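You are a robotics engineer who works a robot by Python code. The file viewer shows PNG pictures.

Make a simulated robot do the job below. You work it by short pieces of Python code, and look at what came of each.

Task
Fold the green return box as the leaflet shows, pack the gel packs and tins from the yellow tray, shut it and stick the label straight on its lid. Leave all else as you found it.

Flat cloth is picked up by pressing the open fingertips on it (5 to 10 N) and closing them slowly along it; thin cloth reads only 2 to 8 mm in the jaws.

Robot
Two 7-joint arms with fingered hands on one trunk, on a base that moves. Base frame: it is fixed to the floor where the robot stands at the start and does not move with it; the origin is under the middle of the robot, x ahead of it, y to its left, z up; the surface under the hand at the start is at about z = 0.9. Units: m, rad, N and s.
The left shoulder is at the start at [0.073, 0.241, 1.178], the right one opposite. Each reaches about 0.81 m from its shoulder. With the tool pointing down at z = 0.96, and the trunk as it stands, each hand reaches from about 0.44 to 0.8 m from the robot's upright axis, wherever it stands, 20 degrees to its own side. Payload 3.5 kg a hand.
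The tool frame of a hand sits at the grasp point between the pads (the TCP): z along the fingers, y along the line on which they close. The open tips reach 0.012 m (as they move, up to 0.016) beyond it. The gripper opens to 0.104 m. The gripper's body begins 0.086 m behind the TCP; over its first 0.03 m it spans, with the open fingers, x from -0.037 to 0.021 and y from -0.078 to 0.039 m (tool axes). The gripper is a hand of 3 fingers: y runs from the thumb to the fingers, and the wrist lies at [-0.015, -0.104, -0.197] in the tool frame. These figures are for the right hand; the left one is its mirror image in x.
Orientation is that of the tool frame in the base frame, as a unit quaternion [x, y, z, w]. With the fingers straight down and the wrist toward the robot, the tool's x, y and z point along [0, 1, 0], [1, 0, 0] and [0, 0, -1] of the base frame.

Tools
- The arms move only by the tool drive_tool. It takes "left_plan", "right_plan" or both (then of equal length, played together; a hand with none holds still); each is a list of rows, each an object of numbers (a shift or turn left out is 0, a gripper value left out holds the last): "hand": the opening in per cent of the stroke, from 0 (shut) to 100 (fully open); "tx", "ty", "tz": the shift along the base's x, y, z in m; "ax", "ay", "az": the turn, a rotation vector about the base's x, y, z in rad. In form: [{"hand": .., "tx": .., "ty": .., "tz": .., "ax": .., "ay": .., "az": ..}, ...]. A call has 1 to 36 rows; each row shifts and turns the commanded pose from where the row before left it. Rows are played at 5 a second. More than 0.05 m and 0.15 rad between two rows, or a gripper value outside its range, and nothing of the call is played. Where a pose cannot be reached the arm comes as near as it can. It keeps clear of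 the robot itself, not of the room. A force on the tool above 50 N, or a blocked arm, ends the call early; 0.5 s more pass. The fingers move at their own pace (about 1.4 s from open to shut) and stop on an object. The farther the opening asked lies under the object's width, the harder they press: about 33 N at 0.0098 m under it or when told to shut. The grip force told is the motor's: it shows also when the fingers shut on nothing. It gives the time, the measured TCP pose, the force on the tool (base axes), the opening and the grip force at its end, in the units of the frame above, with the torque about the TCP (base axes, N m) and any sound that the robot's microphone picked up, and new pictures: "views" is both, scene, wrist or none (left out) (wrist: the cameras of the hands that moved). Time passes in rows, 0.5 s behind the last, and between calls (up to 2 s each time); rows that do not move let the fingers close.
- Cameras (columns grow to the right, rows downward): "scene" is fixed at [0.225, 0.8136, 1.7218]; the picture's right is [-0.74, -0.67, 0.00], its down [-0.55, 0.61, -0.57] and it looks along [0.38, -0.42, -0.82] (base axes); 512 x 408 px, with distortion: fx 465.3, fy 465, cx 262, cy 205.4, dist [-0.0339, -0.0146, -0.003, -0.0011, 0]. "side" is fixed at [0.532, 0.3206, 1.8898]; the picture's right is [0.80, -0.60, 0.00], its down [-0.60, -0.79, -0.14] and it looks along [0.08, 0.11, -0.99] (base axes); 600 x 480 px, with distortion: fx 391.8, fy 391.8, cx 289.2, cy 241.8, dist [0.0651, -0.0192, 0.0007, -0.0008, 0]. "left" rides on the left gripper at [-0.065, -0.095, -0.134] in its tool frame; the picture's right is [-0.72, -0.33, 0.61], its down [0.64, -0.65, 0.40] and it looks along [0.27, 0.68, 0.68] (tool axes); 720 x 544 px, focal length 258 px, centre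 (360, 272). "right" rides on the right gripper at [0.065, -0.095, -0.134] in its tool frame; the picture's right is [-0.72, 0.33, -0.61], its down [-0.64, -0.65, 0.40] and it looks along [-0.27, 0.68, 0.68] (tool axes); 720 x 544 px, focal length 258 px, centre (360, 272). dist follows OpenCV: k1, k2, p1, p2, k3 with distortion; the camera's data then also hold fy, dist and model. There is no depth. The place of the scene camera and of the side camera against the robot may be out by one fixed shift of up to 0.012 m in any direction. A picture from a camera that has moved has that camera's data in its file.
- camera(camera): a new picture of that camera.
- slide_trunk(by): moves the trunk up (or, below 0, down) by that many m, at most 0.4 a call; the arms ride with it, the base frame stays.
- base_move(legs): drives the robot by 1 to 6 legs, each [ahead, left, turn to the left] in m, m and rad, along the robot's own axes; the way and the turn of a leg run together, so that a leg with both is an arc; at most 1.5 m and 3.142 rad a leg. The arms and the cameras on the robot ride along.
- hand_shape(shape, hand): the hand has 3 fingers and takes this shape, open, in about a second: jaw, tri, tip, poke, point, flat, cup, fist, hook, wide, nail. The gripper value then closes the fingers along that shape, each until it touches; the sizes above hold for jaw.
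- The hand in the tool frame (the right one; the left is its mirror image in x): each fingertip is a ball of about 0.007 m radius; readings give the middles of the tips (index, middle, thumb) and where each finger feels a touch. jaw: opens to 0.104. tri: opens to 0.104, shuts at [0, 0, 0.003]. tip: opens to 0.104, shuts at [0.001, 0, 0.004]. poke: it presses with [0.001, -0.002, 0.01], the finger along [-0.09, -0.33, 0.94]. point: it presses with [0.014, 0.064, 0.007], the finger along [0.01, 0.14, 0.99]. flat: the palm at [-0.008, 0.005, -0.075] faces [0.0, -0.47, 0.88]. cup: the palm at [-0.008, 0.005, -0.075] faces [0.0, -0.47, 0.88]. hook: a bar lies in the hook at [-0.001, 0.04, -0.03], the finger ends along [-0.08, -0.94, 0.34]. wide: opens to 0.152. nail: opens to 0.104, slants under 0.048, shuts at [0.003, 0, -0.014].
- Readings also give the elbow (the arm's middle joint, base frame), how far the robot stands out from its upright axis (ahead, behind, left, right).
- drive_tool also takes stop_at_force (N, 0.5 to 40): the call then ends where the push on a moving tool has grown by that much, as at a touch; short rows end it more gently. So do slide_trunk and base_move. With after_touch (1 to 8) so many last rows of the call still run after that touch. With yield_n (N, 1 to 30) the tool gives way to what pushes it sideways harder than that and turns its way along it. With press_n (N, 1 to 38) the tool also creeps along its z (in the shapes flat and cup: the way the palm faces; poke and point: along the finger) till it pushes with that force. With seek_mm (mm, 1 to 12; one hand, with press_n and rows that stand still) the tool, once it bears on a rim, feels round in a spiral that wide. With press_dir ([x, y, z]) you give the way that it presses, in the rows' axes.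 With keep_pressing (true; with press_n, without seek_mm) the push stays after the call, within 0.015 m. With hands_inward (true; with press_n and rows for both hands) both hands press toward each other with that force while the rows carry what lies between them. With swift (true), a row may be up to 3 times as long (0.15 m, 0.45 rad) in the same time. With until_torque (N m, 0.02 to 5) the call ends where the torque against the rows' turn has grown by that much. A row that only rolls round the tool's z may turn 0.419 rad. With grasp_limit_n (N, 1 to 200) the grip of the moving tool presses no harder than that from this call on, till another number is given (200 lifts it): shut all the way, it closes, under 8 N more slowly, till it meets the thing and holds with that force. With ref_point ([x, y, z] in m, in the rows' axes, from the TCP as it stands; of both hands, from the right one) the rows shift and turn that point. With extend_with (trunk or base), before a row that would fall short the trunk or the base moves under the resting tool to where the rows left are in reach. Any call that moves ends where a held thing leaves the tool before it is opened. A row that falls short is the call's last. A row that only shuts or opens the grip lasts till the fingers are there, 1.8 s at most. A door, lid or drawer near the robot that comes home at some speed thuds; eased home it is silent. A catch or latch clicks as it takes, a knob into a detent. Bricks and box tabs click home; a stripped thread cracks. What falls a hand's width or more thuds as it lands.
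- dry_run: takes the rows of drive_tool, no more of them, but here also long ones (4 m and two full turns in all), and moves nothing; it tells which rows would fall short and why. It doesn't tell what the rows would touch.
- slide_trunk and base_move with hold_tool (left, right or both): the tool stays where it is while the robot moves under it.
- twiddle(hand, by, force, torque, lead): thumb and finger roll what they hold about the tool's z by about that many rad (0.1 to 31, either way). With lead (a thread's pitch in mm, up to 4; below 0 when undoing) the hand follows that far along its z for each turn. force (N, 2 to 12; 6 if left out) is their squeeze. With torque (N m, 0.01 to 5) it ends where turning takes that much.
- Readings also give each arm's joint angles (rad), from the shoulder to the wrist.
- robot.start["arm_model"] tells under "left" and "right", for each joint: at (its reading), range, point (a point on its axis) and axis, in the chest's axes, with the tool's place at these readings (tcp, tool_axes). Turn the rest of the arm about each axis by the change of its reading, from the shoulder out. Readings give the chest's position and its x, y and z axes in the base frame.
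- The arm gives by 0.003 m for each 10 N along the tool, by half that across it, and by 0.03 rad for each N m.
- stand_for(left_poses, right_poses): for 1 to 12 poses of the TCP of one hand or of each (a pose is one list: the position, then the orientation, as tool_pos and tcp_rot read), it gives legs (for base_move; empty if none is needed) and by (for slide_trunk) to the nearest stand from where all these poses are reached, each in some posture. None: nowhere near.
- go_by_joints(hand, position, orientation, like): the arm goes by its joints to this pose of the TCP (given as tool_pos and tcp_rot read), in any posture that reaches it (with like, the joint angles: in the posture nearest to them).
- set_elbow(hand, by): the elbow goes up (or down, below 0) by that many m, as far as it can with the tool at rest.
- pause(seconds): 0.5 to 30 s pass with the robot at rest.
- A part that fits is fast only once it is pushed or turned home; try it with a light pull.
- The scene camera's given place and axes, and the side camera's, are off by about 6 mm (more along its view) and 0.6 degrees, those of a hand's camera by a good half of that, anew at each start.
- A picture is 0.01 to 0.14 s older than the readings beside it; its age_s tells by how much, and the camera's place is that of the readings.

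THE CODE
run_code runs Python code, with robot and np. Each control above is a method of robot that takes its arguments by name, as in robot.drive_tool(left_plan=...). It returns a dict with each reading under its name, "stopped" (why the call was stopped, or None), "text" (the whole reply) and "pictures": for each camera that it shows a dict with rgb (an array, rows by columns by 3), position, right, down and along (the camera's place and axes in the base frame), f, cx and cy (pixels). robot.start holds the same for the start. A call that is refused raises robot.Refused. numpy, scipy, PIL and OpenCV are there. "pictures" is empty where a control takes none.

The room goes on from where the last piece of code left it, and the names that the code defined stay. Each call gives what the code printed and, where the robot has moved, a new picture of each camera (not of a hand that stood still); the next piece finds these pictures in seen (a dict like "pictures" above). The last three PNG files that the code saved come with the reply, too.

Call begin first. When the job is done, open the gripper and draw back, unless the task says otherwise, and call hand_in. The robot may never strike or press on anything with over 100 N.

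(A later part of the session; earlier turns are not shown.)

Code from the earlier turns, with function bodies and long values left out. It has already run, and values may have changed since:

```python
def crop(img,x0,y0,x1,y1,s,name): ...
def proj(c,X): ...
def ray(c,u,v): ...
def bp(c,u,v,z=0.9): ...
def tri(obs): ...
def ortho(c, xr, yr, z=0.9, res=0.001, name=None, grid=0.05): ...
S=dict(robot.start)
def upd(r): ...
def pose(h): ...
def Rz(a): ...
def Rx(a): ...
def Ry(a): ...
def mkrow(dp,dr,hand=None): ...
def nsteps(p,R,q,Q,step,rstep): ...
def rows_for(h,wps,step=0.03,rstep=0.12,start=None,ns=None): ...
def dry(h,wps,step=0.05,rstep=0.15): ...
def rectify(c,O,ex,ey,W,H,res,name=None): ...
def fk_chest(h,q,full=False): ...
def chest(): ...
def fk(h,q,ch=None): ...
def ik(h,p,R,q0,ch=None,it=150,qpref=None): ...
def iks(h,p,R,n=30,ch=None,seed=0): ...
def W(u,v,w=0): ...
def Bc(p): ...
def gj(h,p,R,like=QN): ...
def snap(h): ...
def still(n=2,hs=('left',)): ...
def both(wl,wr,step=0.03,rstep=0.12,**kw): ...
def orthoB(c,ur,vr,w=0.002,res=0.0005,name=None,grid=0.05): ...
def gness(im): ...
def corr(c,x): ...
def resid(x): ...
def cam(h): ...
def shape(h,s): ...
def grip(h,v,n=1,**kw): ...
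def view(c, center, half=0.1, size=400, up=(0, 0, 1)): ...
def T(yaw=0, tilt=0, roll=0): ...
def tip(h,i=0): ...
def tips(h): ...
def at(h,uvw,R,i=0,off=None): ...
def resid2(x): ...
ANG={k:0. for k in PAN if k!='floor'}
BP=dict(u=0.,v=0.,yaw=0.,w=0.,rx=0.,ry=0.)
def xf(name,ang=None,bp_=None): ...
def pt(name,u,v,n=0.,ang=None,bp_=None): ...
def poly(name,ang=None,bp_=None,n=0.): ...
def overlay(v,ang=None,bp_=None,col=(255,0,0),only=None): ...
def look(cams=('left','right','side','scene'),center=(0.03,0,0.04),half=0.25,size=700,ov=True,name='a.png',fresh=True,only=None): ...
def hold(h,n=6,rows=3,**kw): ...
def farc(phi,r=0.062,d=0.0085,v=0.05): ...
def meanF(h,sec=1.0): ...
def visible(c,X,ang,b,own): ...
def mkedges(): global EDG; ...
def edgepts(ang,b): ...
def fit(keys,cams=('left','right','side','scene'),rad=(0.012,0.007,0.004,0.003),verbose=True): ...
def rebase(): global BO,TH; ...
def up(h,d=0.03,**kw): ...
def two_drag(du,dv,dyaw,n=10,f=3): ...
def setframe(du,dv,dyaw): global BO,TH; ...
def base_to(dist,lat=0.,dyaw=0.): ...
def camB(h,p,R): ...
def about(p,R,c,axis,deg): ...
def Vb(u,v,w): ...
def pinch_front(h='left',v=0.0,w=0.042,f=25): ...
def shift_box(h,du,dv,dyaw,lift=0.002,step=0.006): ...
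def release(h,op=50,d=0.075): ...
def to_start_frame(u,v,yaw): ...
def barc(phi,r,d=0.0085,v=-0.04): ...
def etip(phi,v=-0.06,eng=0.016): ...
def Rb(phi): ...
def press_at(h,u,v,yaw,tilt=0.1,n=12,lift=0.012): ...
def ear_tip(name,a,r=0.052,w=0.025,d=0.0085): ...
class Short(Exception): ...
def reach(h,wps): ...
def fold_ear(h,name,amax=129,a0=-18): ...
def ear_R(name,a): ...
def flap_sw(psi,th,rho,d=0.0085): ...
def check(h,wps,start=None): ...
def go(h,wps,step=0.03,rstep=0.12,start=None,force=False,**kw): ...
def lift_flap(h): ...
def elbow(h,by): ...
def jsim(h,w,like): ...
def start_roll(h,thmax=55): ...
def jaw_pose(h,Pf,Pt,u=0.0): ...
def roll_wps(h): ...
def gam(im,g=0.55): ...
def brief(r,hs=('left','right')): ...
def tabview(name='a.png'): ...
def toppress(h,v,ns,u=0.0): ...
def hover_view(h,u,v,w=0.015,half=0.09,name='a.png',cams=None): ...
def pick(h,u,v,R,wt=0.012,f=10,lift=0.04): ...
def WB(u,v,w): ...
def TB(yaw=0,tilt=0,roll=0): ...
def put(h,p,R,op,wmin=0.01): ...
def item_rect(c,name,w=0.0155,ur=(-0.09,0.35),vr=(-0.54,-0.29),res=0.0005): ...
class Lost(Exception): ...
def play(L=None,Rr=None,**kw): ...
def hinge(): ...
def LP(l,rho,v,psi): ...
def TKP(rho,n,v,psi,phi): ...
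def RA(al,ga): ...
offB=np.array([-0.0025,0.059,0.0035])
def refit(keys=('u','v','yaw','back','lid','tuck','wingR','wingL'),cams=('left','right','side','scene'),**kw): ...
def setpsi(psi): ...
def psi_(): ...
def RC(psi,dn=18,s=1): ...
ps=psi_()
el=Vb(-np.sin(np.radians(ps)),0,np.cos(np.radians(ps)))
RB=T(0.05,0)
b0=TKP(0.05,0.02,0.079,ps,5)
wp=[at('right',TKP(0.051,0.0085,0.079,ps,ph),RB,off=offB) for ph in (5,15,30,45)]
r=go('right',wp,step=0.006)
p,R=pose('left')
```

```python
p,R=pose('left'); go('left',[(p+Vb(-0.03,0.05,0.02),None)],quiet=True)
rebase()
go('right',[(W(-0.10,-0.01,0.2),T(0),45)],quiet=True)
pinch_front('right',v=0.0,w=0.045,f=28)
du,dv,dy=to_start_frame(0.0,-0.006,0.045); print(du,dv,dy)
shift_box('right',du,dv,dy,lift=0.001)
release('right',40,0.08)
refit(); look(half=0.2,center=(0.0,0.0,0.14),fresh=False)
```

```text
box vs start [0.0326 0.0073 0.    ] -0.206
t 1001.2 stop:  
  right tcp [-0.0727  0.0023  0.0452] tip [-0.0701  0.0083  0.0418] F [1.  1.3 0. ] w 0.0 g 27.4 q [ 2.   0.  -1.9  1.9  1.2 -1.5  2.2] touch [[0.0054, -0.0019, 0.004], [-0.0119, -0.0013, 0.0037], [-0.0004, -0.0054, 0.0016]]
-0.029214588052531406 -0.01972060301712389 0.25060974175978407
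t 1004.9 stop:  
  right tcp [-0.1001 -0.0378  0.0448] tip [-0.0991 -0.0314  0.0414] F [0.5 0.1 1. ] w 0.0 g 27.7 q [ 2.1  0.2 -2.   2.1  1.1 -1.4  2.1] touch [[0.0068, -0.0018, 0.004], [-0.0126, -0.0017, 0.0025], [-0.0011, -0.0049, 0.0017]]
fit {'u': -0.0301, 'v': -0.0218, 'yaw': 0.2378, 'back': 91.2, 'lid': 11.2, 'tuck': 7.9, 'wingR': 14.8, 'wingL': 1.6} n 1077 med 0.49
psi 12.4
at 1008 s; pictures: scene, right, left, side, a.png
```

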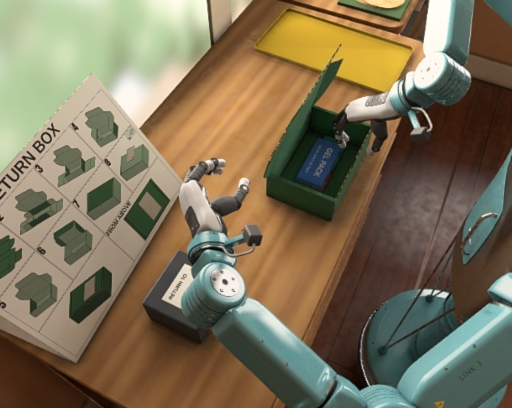

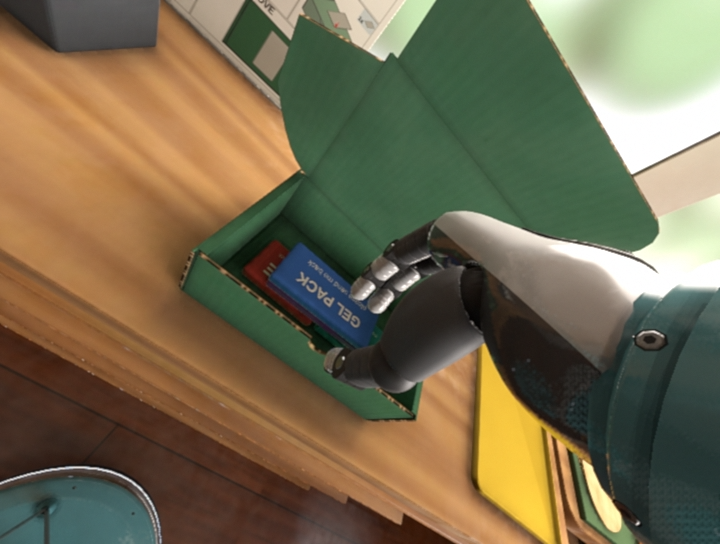

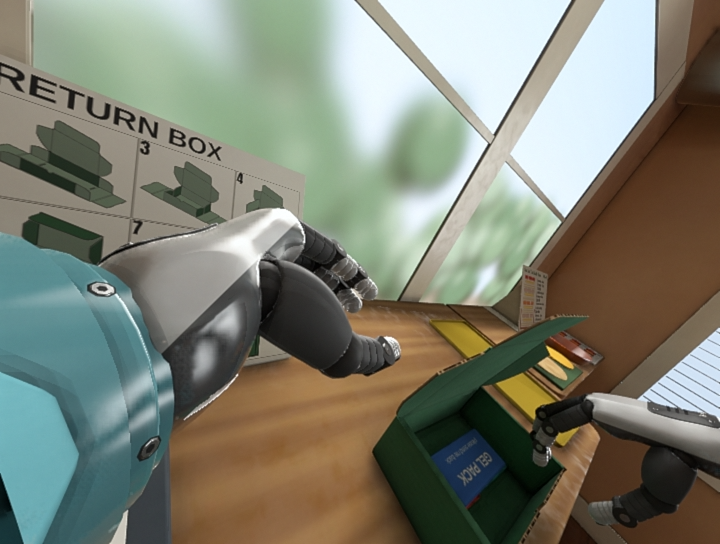

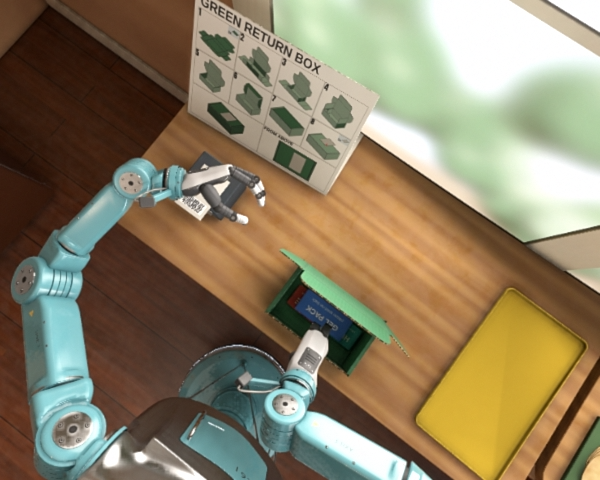

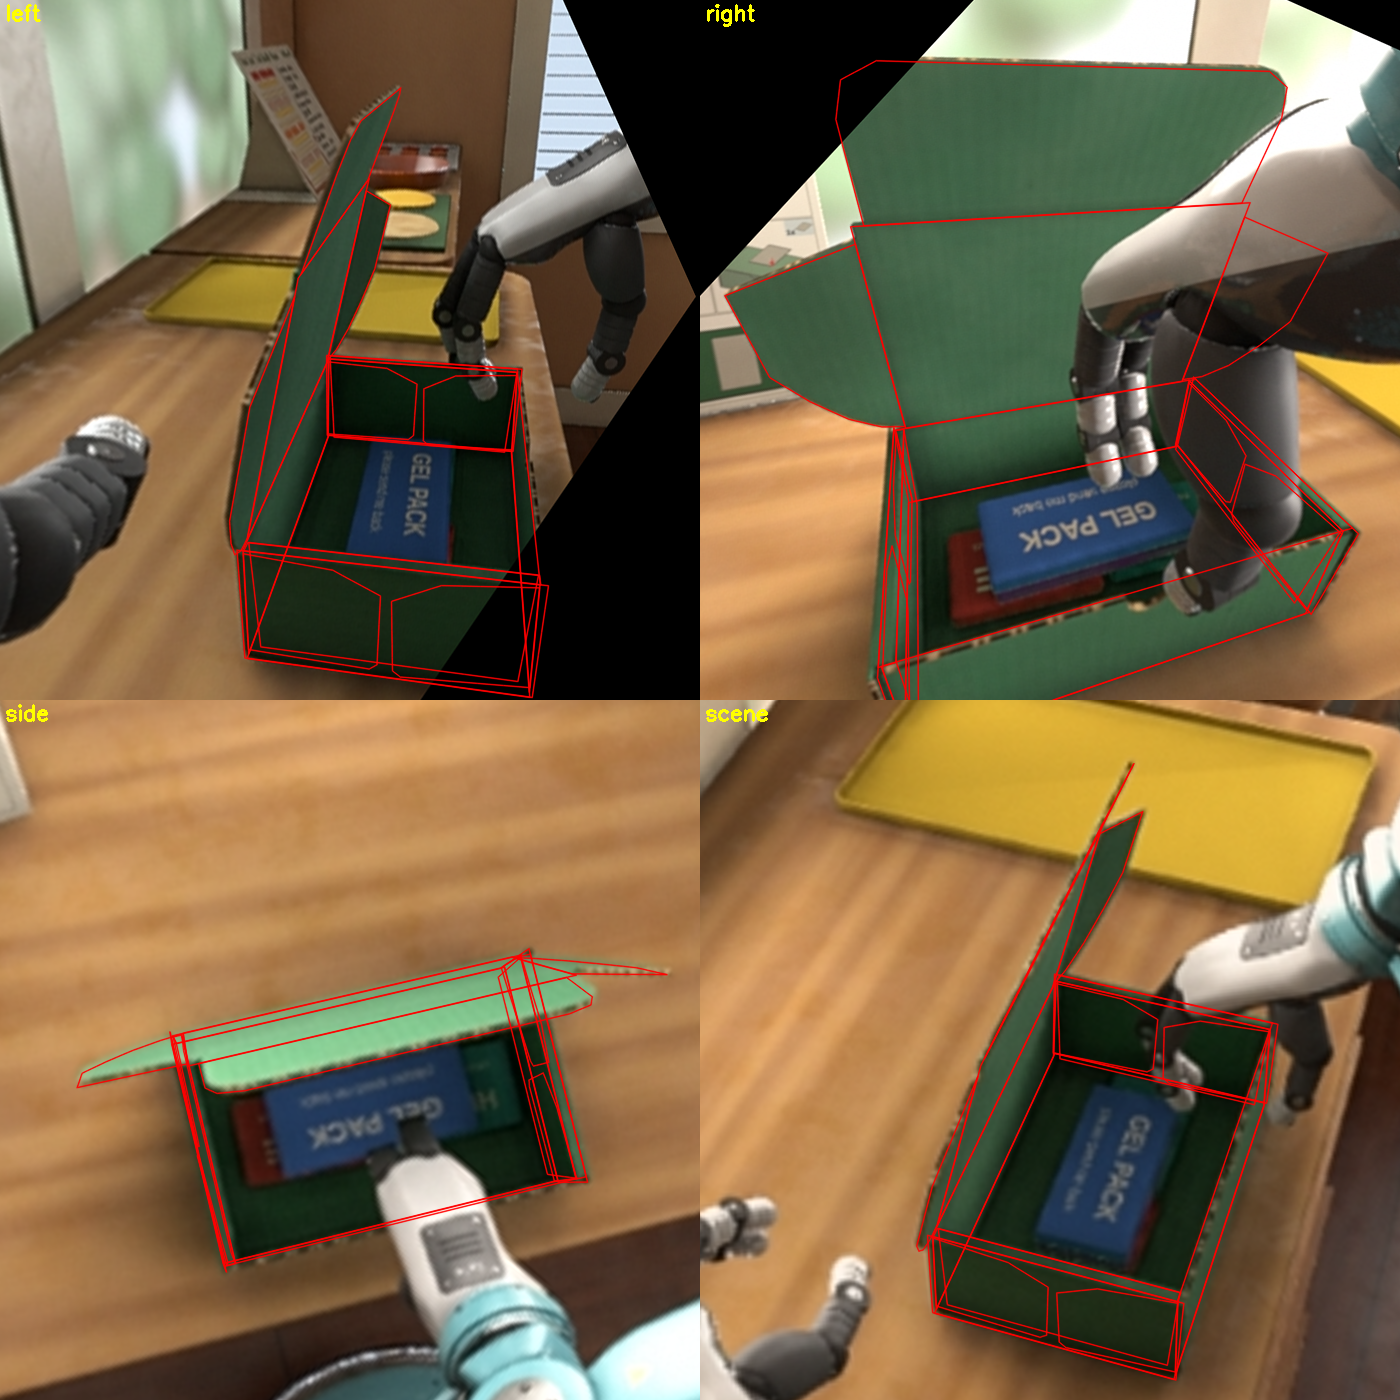

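```python
rebase()
ps=psi_(); Rc=RC(ps); zc=Rc.apply([0,0,1])
pc=W(*LP(0.121,0,0.095,ps))-zc*0.004; pre=pc-zc*0.10
go('left',[(pre,Rc,32)],quiet=True); still(2)
go('left',[(pc,Rc)],step=0.012,stop_at_force=2)
r=grip('left',0,2,grasp_limit_n=200); brief(r,['left'])
ANG['back']=88.0
wp=[]
for q in (6,0,-5):
    Rq=RC(q); wp.append((W(*LP(0.121,0,0.095,q))-Rq.apply([0,0,0.004]),Rq))
r=go('left',wp,step=0.005,press_n=4,press_dir=[0,0,-1],keep_pressing=True)
r=hold('left',10,rows=4)
setpsi(-5); refit(); print(tips('left'))
look(half=0.2,center=(0.03,0.0,0.14),fresh=False)
```

```text
box vs start [-0.0013 -0.0078  0.    ] 0.032
t 1013.4 stop:  
  left tcp [0.0477 0.1027 0.1926] tip [0.0692 0.0975 0.2018] F [-0.1 -0.4 -0.9] w 0.0326 g 0.0 q [ 1.   1.  -1.   2.   1.4 -0.3  1.1]  
t 1015.3 stop:  
  left tcp [0.0475 0.1024 0.1923] tip [0.0497 0.0967 0.1974] F [ 0.5 -1.2 -0.4] w 0.0 g 32.5 q [ 1.   1.  -1.   2.   1.3 -0.3  1.1] touch [[-0.0057, -0.0009, 0.0044], [0.0118, -0.0007, 0.0036], [-0.0004, -0.0041, 0.0018]]
t 1017.9 stop:  
  left tcp [0.0844 0.0988 0.1927] tip [0.0866 0.0938 0.1976] F [-0.5  0.5  3. ] w 0.0 g 33.3 q [ 1.2  0.9 -1.   1.8  1.6 -0.6  1.2] touch [[-0.0056, -0.0023, 0.0037], [0.0114, -0.0005, 0.0033], [-0.0009, -0.0059, 0.0024]]
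t 1018.8 stop:  
  left tcp [0.0847 0.099  0.1922] tip [0.0869 0.0936 0.1979] F [ 0.  -0.3  9.3] w 0.0 g 32.7 q [ 1.2  0.9 -1.   1.8  1.6 -0.5  1.2] touch [[-0.0058, -0.0026, 0.0039], [0.01, -0.0007, 0.0025], [-0.001, -0.005, 0.0011]]
fit {'u': 0.0018, 'v': -0.0009, 'yaw': -0.0154, 'back': 90.0, 'lid': -2.6, 'tuck': 10.0, 'wingR': 14.1, 'wingL': -5.9} n 1060 med 0.49
psi -2.6
[[0.0869 0.0936 0.1979]
 [0.0868 0.0993 0.181 ]
 [0.0755 0.0974 0.1927]]
at 1019 s; pictures: scene, left, side, a.png
```

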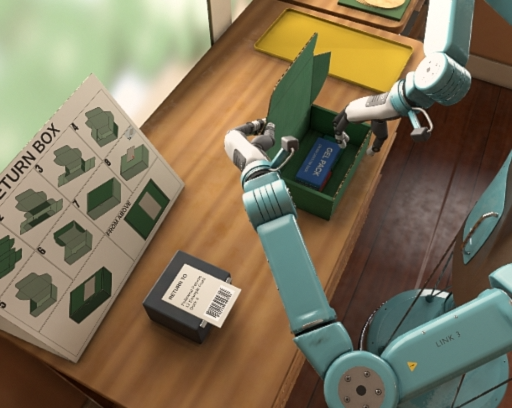

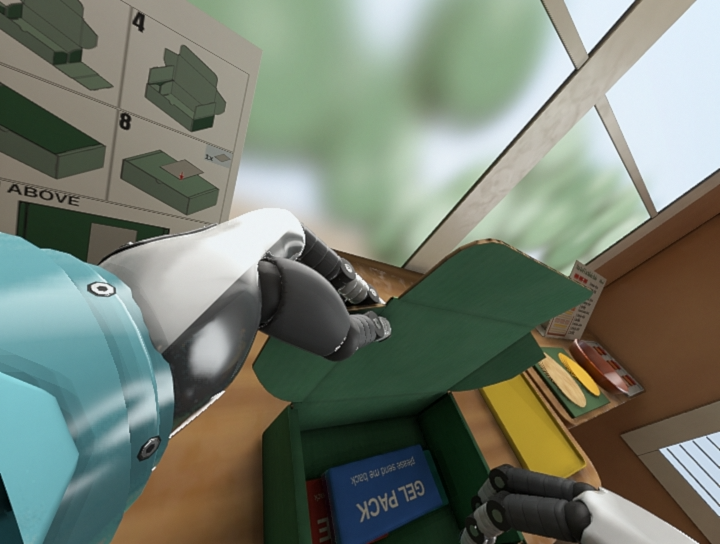

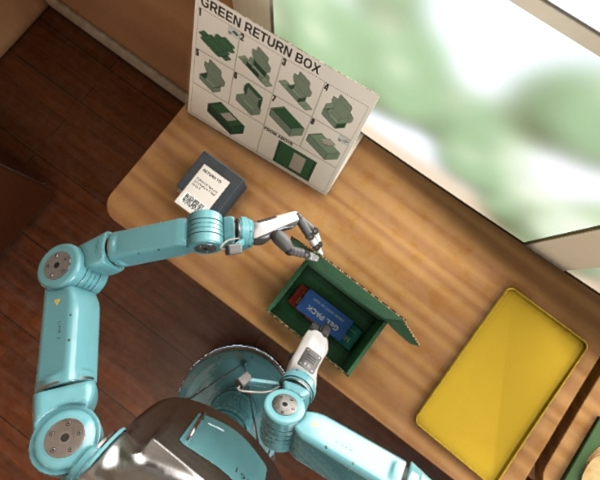

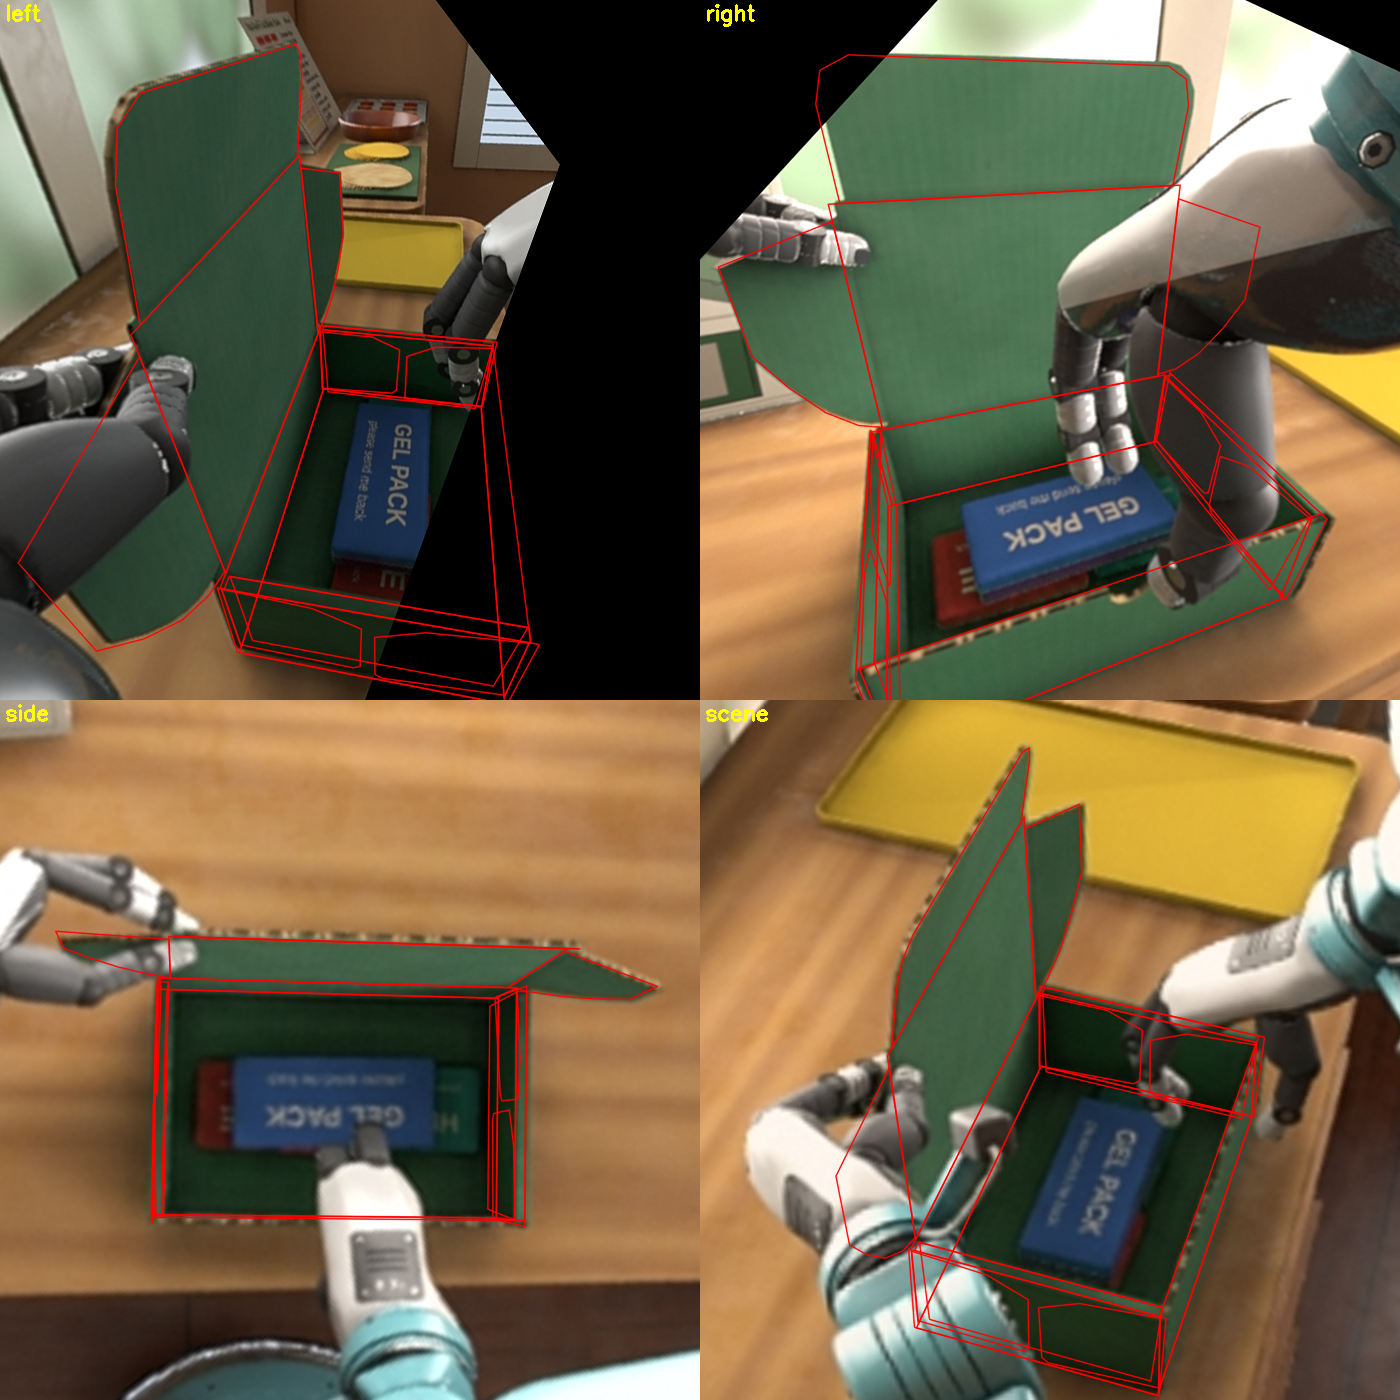

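```python
rebase()
p,R=pose('left'); r=go('left',[(p+Vb(0.008,0,0),None)],step=0.003,press_n=11,press_dir=[0,0,-1],keep_pressing=True)
RB=T(0.05,0); ps=-4.5
b0=TKP(0.05,0.022,0.08,ps,8)
go('right',[(W(-0.06,0.0,0.3),RB,100),at('right',b0+[0,0,0.05],RB,off=offB)],quiet=True)
go('right',[at('right',b0,RB,off=offB)],step=0.015,stop_at_force=2,quiet=True)
offB2=np.array([-0.0025,0.056,0.0035])
wp=[at('right',TKP(0.052,0.0085,0.08,ps,ph),RB,off=offB2) for ph in (8,20,32,44,56)]
r=go('right',wp,step=0.006); brief(r,['left'])
ANG['tuck']=48
refit(('u','v','yaw','lid','tuck'),rad=(0.02,0.012,0.007,0.004)); look(half=0.18,center=(0.04,0.02,0.16),fresh=False)
```

```text
box vs start [ 0.0005 -0.0087  0.    ] 0.017
t 1019.7 stop:  
  left tcp [0.0899 0.1026 0.1909] tip [0.0922 0.0973 0.1951] F [-0.8  1.4  8.2] w 0.0 g 33.1 q [ 1.2  0.9 -1.   1.8  1.6 -0.6  1.1] touch [[-0.0063, -0.0024, 0.004], [0.0074, -0.0011, 0.0031], [-0.0021, -0.0049, 0.002]]
t 1027.6 stop:  
  right tcp [-0.0041  0.0801  0.2607] tip [0.0547 0.0895 0.2584] F [7.3 0.3 0.8] w 0.0958 g 0.0 q [ 2.3  0.  -1.6  1.5  1.5 -1.5  1.4] touch [[0.0058, 0.0547, 0.0056], [-0.0103, 0.0551, 0.0065], -]
t 1027.6 stop:  
  left tcp [0.0889 0.0999 0.1899] tip [0.0891 0.0952 0.1945] F [-7.1  0.1 10.5] w 0.0 g 33.2 q [ 1.2  0.9 -1.   1.8  1.6 -0.6  1.1] touch [[-0.0047, -0.0038, 0.0033], [0.0117, -0.0003, 0.0042], [0.0004, -0.0062, 0.0019]]
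fit {'u': 0.0021, 'v': -0.0039, 'yaw': 0.0197, 'lid': -2.9, 'tuck': 44.4} n 803 med 0.71
psi -2.9
at 1028 s; pictures: scene, right, left, side, a.png
```

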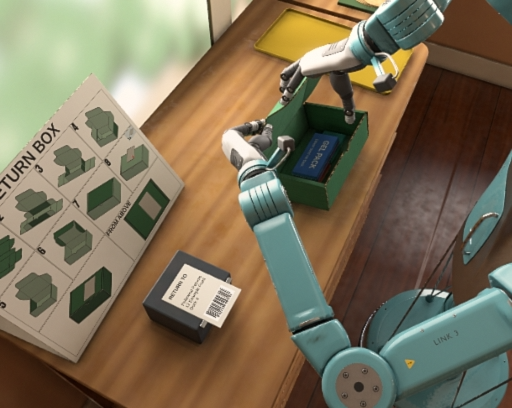

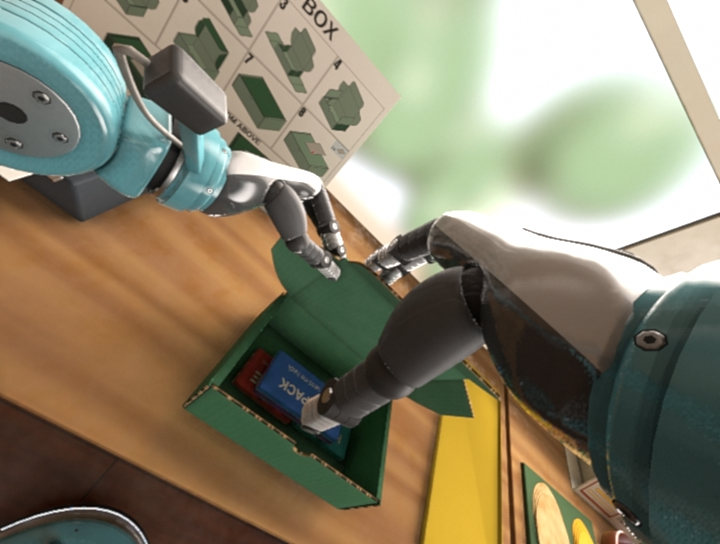

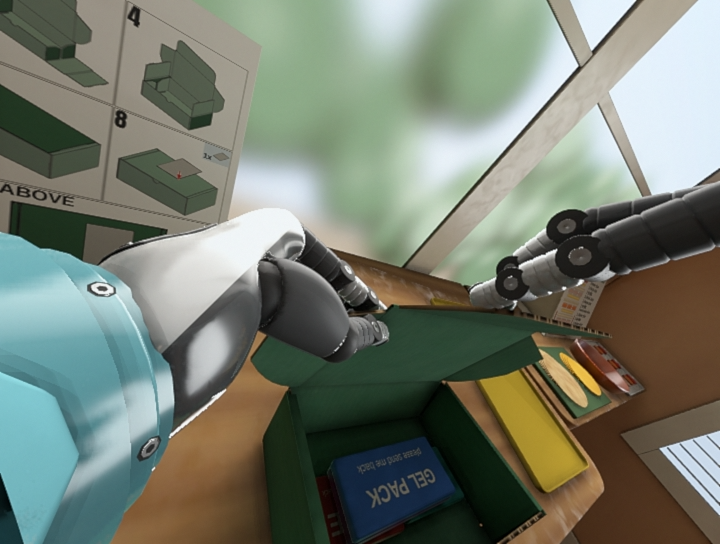

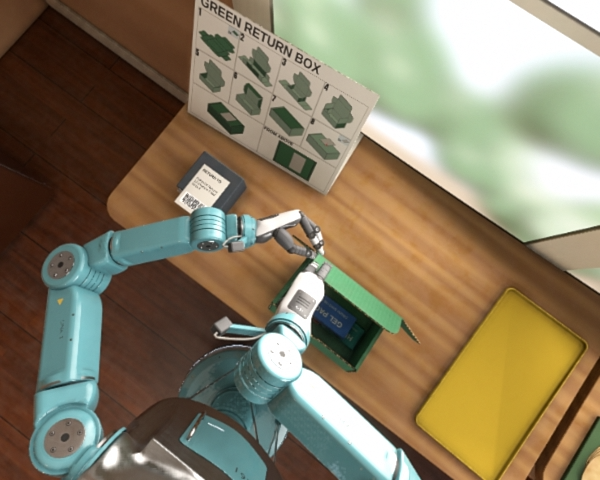

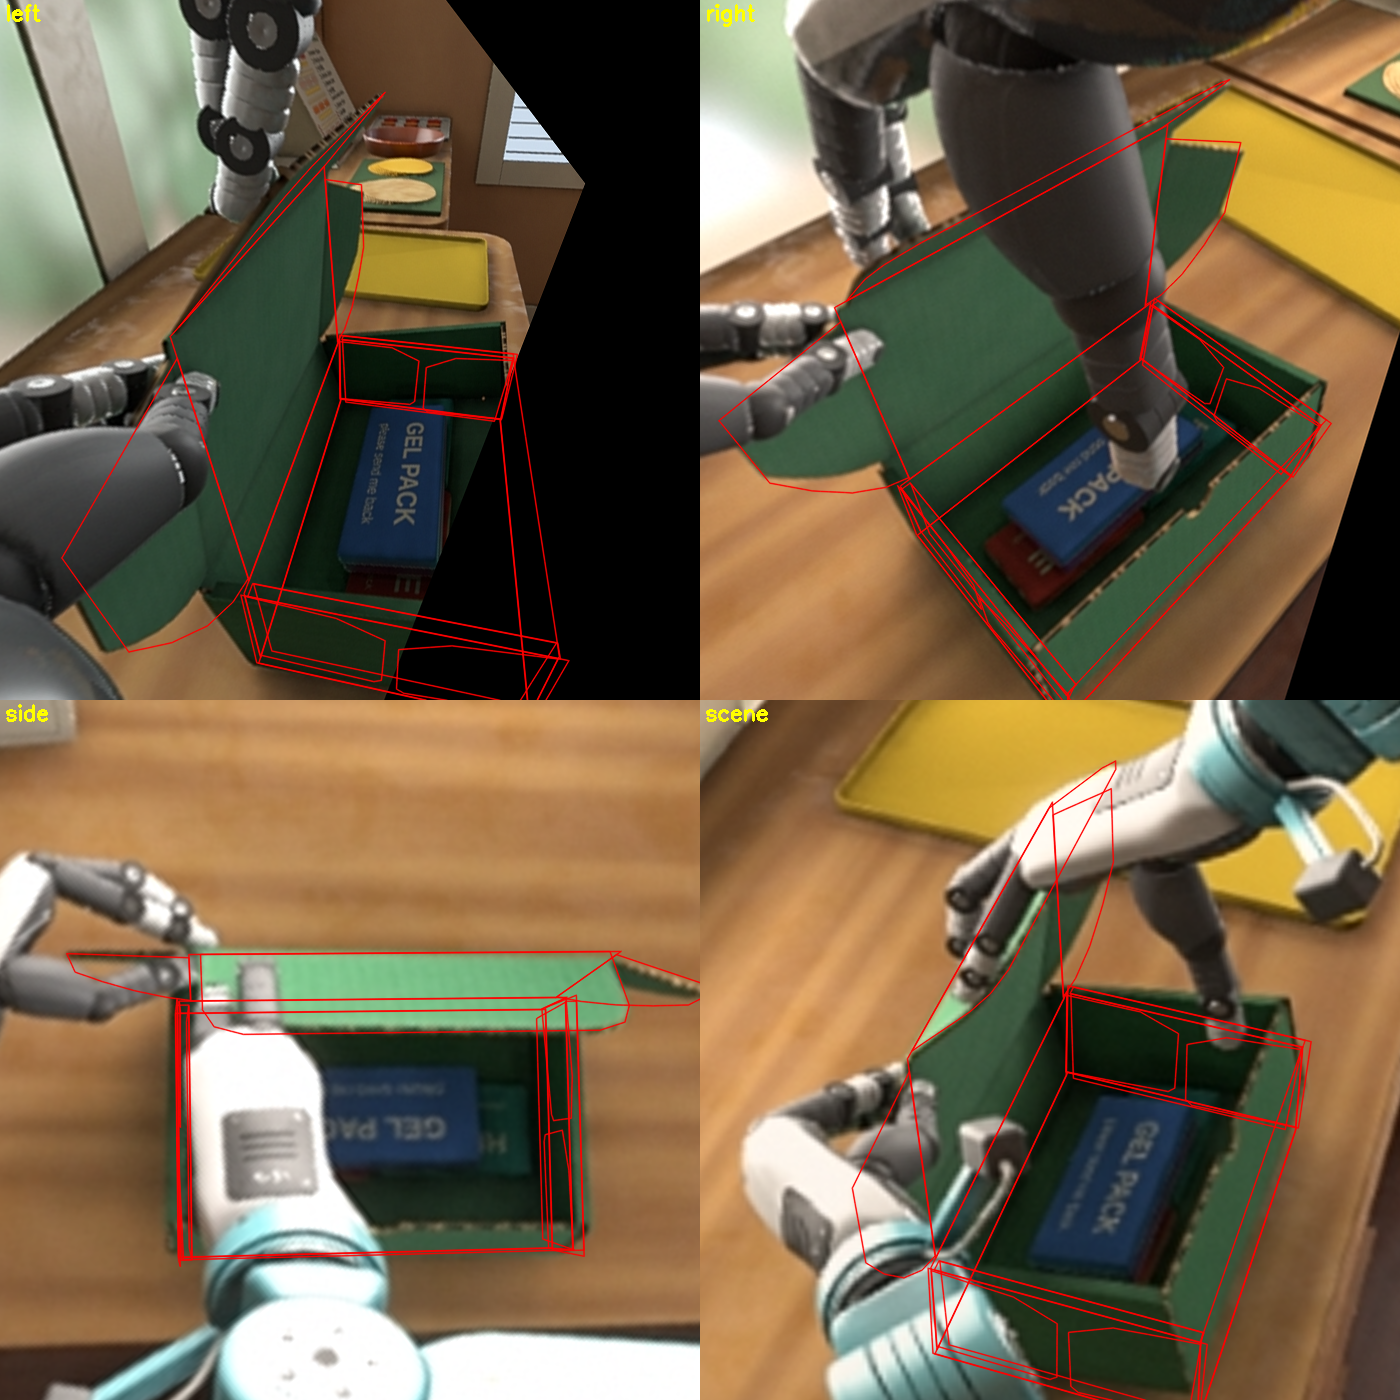

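```python
BP.update(u=0.003,v=0,yaw=0,w=0.012,ry=0.17,rx=0); ANG.update(lid=12,tuck=36,back=90)
fit(['u','v','w','yaw','rx','ry','lid','tuck'],rad=(0.015,0.01,0.007,0.004,0.003))
look(half=0.2,center=(0.03,0.0,0.14),fresh=False)
print(meanF('left'),meanF('right')); print(tips('left'),tips('right'))
```

```text
fit {'u': 0.0023, 'v': -0.0001, 'w': 0.0173, 'yaw': 0.0045, 'rx': 0.0105, 'ry': 0.2367, 'lid': 16.9, 'tuck': 36.8} n 1024 med 0.52
[-5.4726 -0.6864  8.    ] [1.9555 0.7112 1.4   ]
[[0.0884 0.0958 0.1875]
 [0.0928 0.1007 0.1711]
 [0.078  0.0981 0.182 ]] [[ 0.0426  0.0896  0.255 ]
 [ 0.0531  0.0726  0.2551]
 [-0.0678  0.0774  0.2583]]
at 1032 s; pictures: scene, left, side, a.png
```

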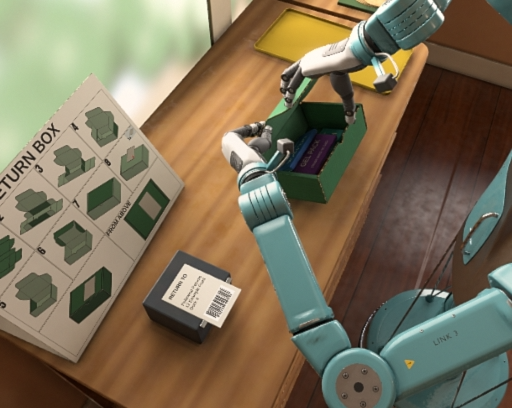

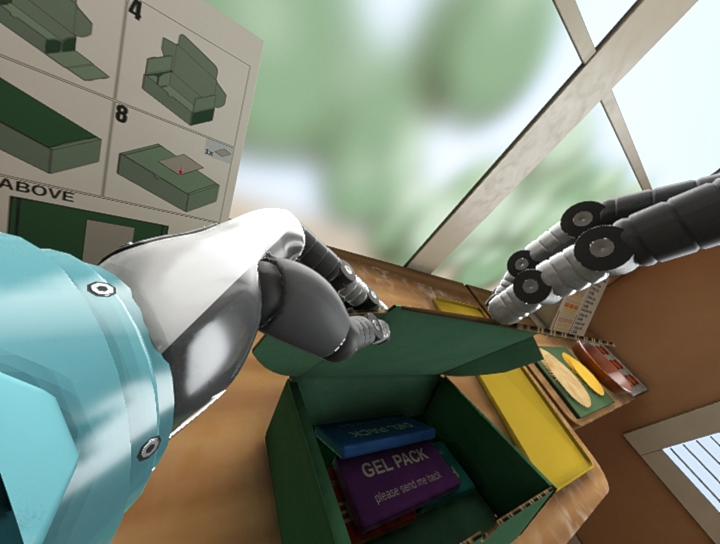

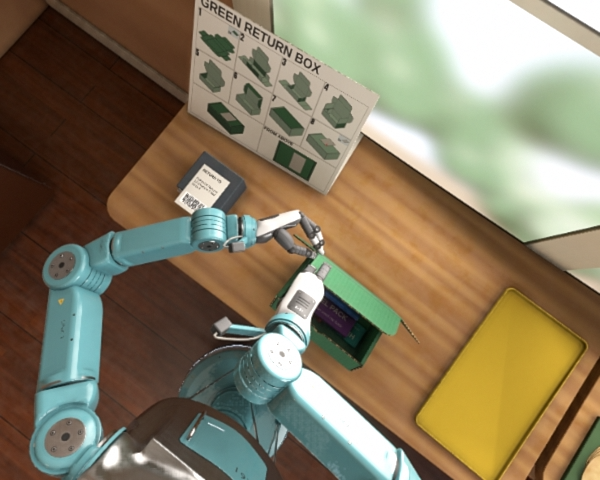

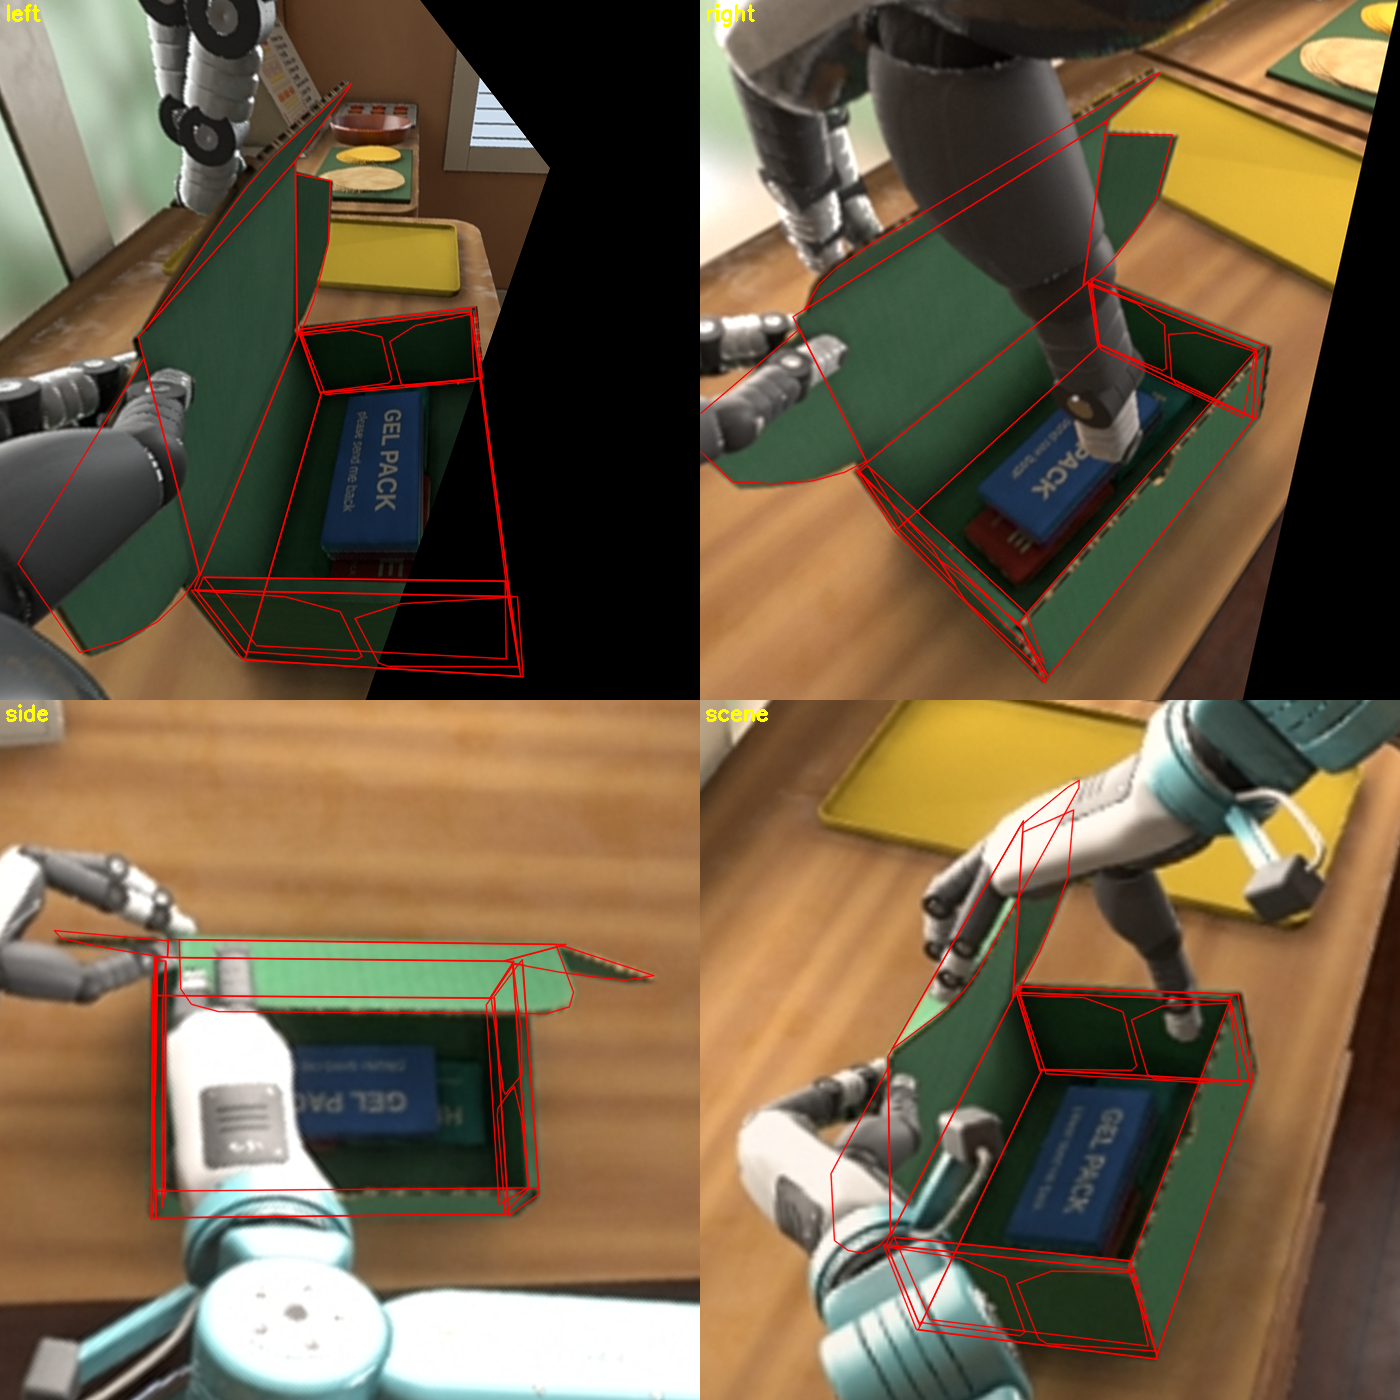

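```python
pl,_=pose('left'); pr,_=pose('right'); print(Bc(pl))
dz=0.1925-Bc(pl)[2]
n=14
r=play(L=[mkrow(Vb(-0.004/n,0,dz/n),[0,0,0])]*n,Rr=[mkrow(Vb(0.004/n,0,dz/n),[0,0,0])]*n)
look(half=0.2,center=(0.03,0.0,0.14),ov=False)
```

```text
[0.0883 0.1005 0.1829]
t 1037.1 stop:  
  left tcp [0.086  0.1006 0.1852] tip [0.0867 0.0953 0.1892] F [-0.7 -0.3  5.5] w 0.0 g 33.0 q [ 1.2  0.9 -1.   1.8  1.6 -0.5  1.1] touch [[-0.005, -0.0025, 0.003], [0.0135, 0.003, 0.005], [-0.001, -0.0045, 0.0021]]
  right tcp [-0.0006  0.0804  0.2676] tip [0.0492 0.0885 0.2623] F [0.6 1.2 2. ] w 0.0951 g 0.1 q [ 2.3  0.  -1.6  1.4  1.5 -1.5  1.4] touch [[0.0048, 0.0471, 0.009], -, -]
at 1038 s; pictures: scene, right, left, side, a.png
```

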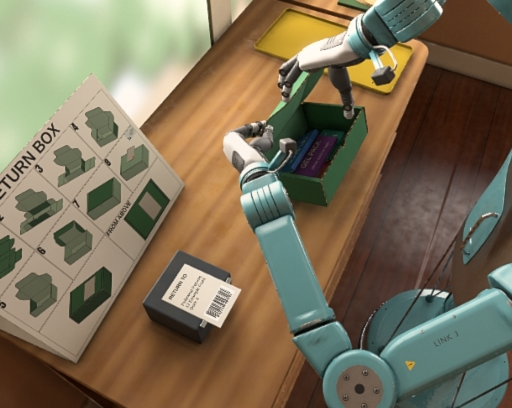

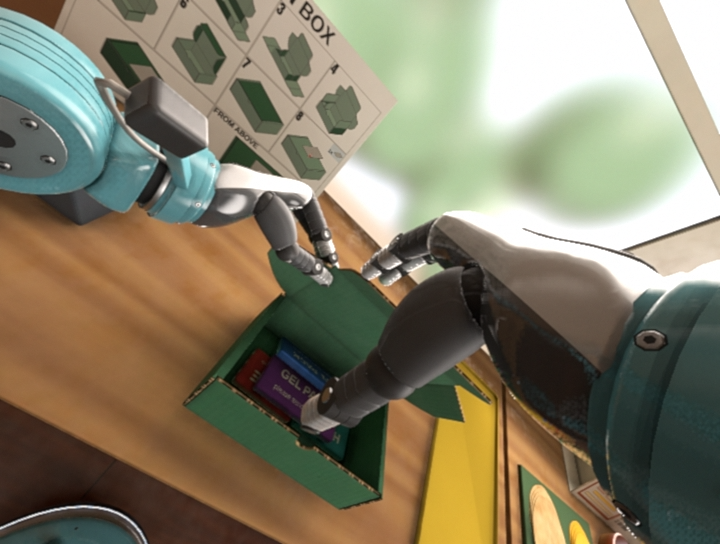

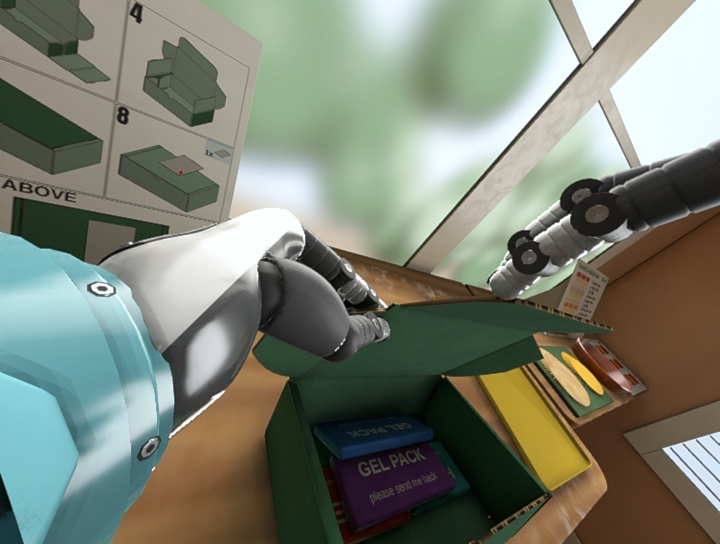

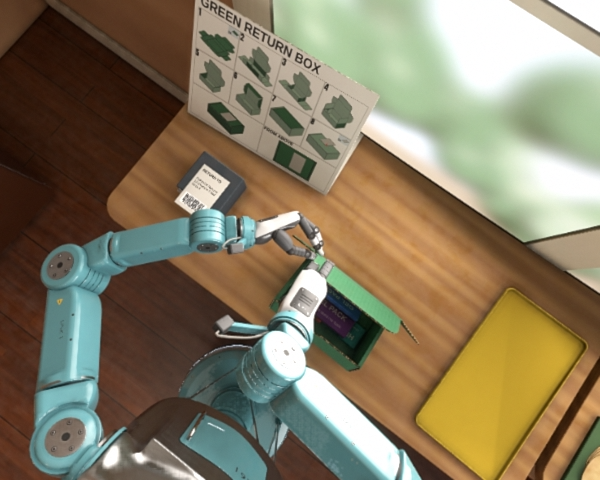

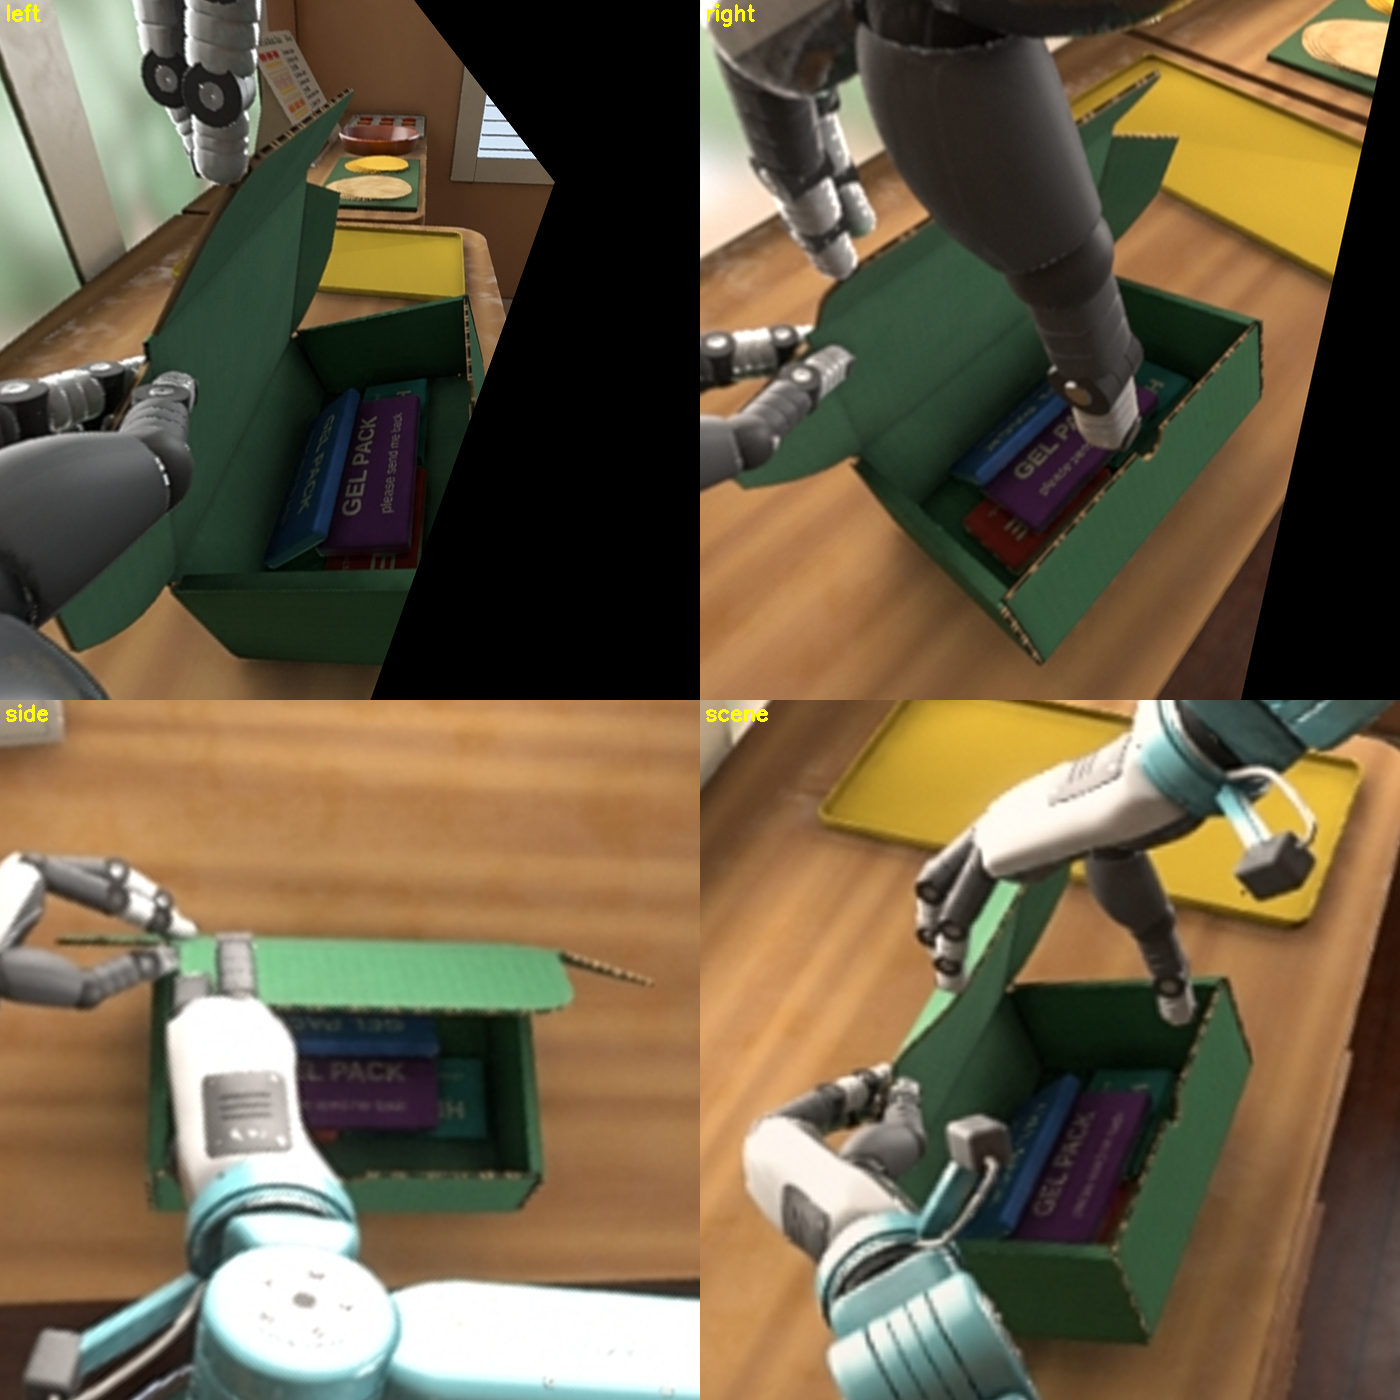

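```python
n=16
r=play(L=[mkrow(Vb(0,0,0.009/n),[0,0,0])]*n,Rr=[mkrow(Vb(0.024/n,0,0.012/n),[0,0,0])]*n)
look(half=0.2,center=(0.03,0.0,0.14),ov=False)
```

```text
t 1043.2 stop:  
  left tcp [0.0852 0.101  0.1915] tip [0.0876 0.0952 0.1965] F [-0.1 -1.  -0.3] w 0.0 g 32.7 q [ 1.2  0.9 -1.   1.8  1.6 -0.6  1.2] touch [[-0.0057, -0.002, 0.004], [0.0115, -0.0005, 0.0032], [-0.0012, -0.0052, 0.0025]]
  right tcp [0.0228 0.0801 0.2783] tip [0.0799 0.0893 0.2749] F [-1.  -0.3 -0.3] w 0.0976 g 0.1 q [ 2.3 -0.  -1.6  1.3  1.5 -1.5  1.3]
at 1044 s; pictures: scene, right, left, side, a.png
```

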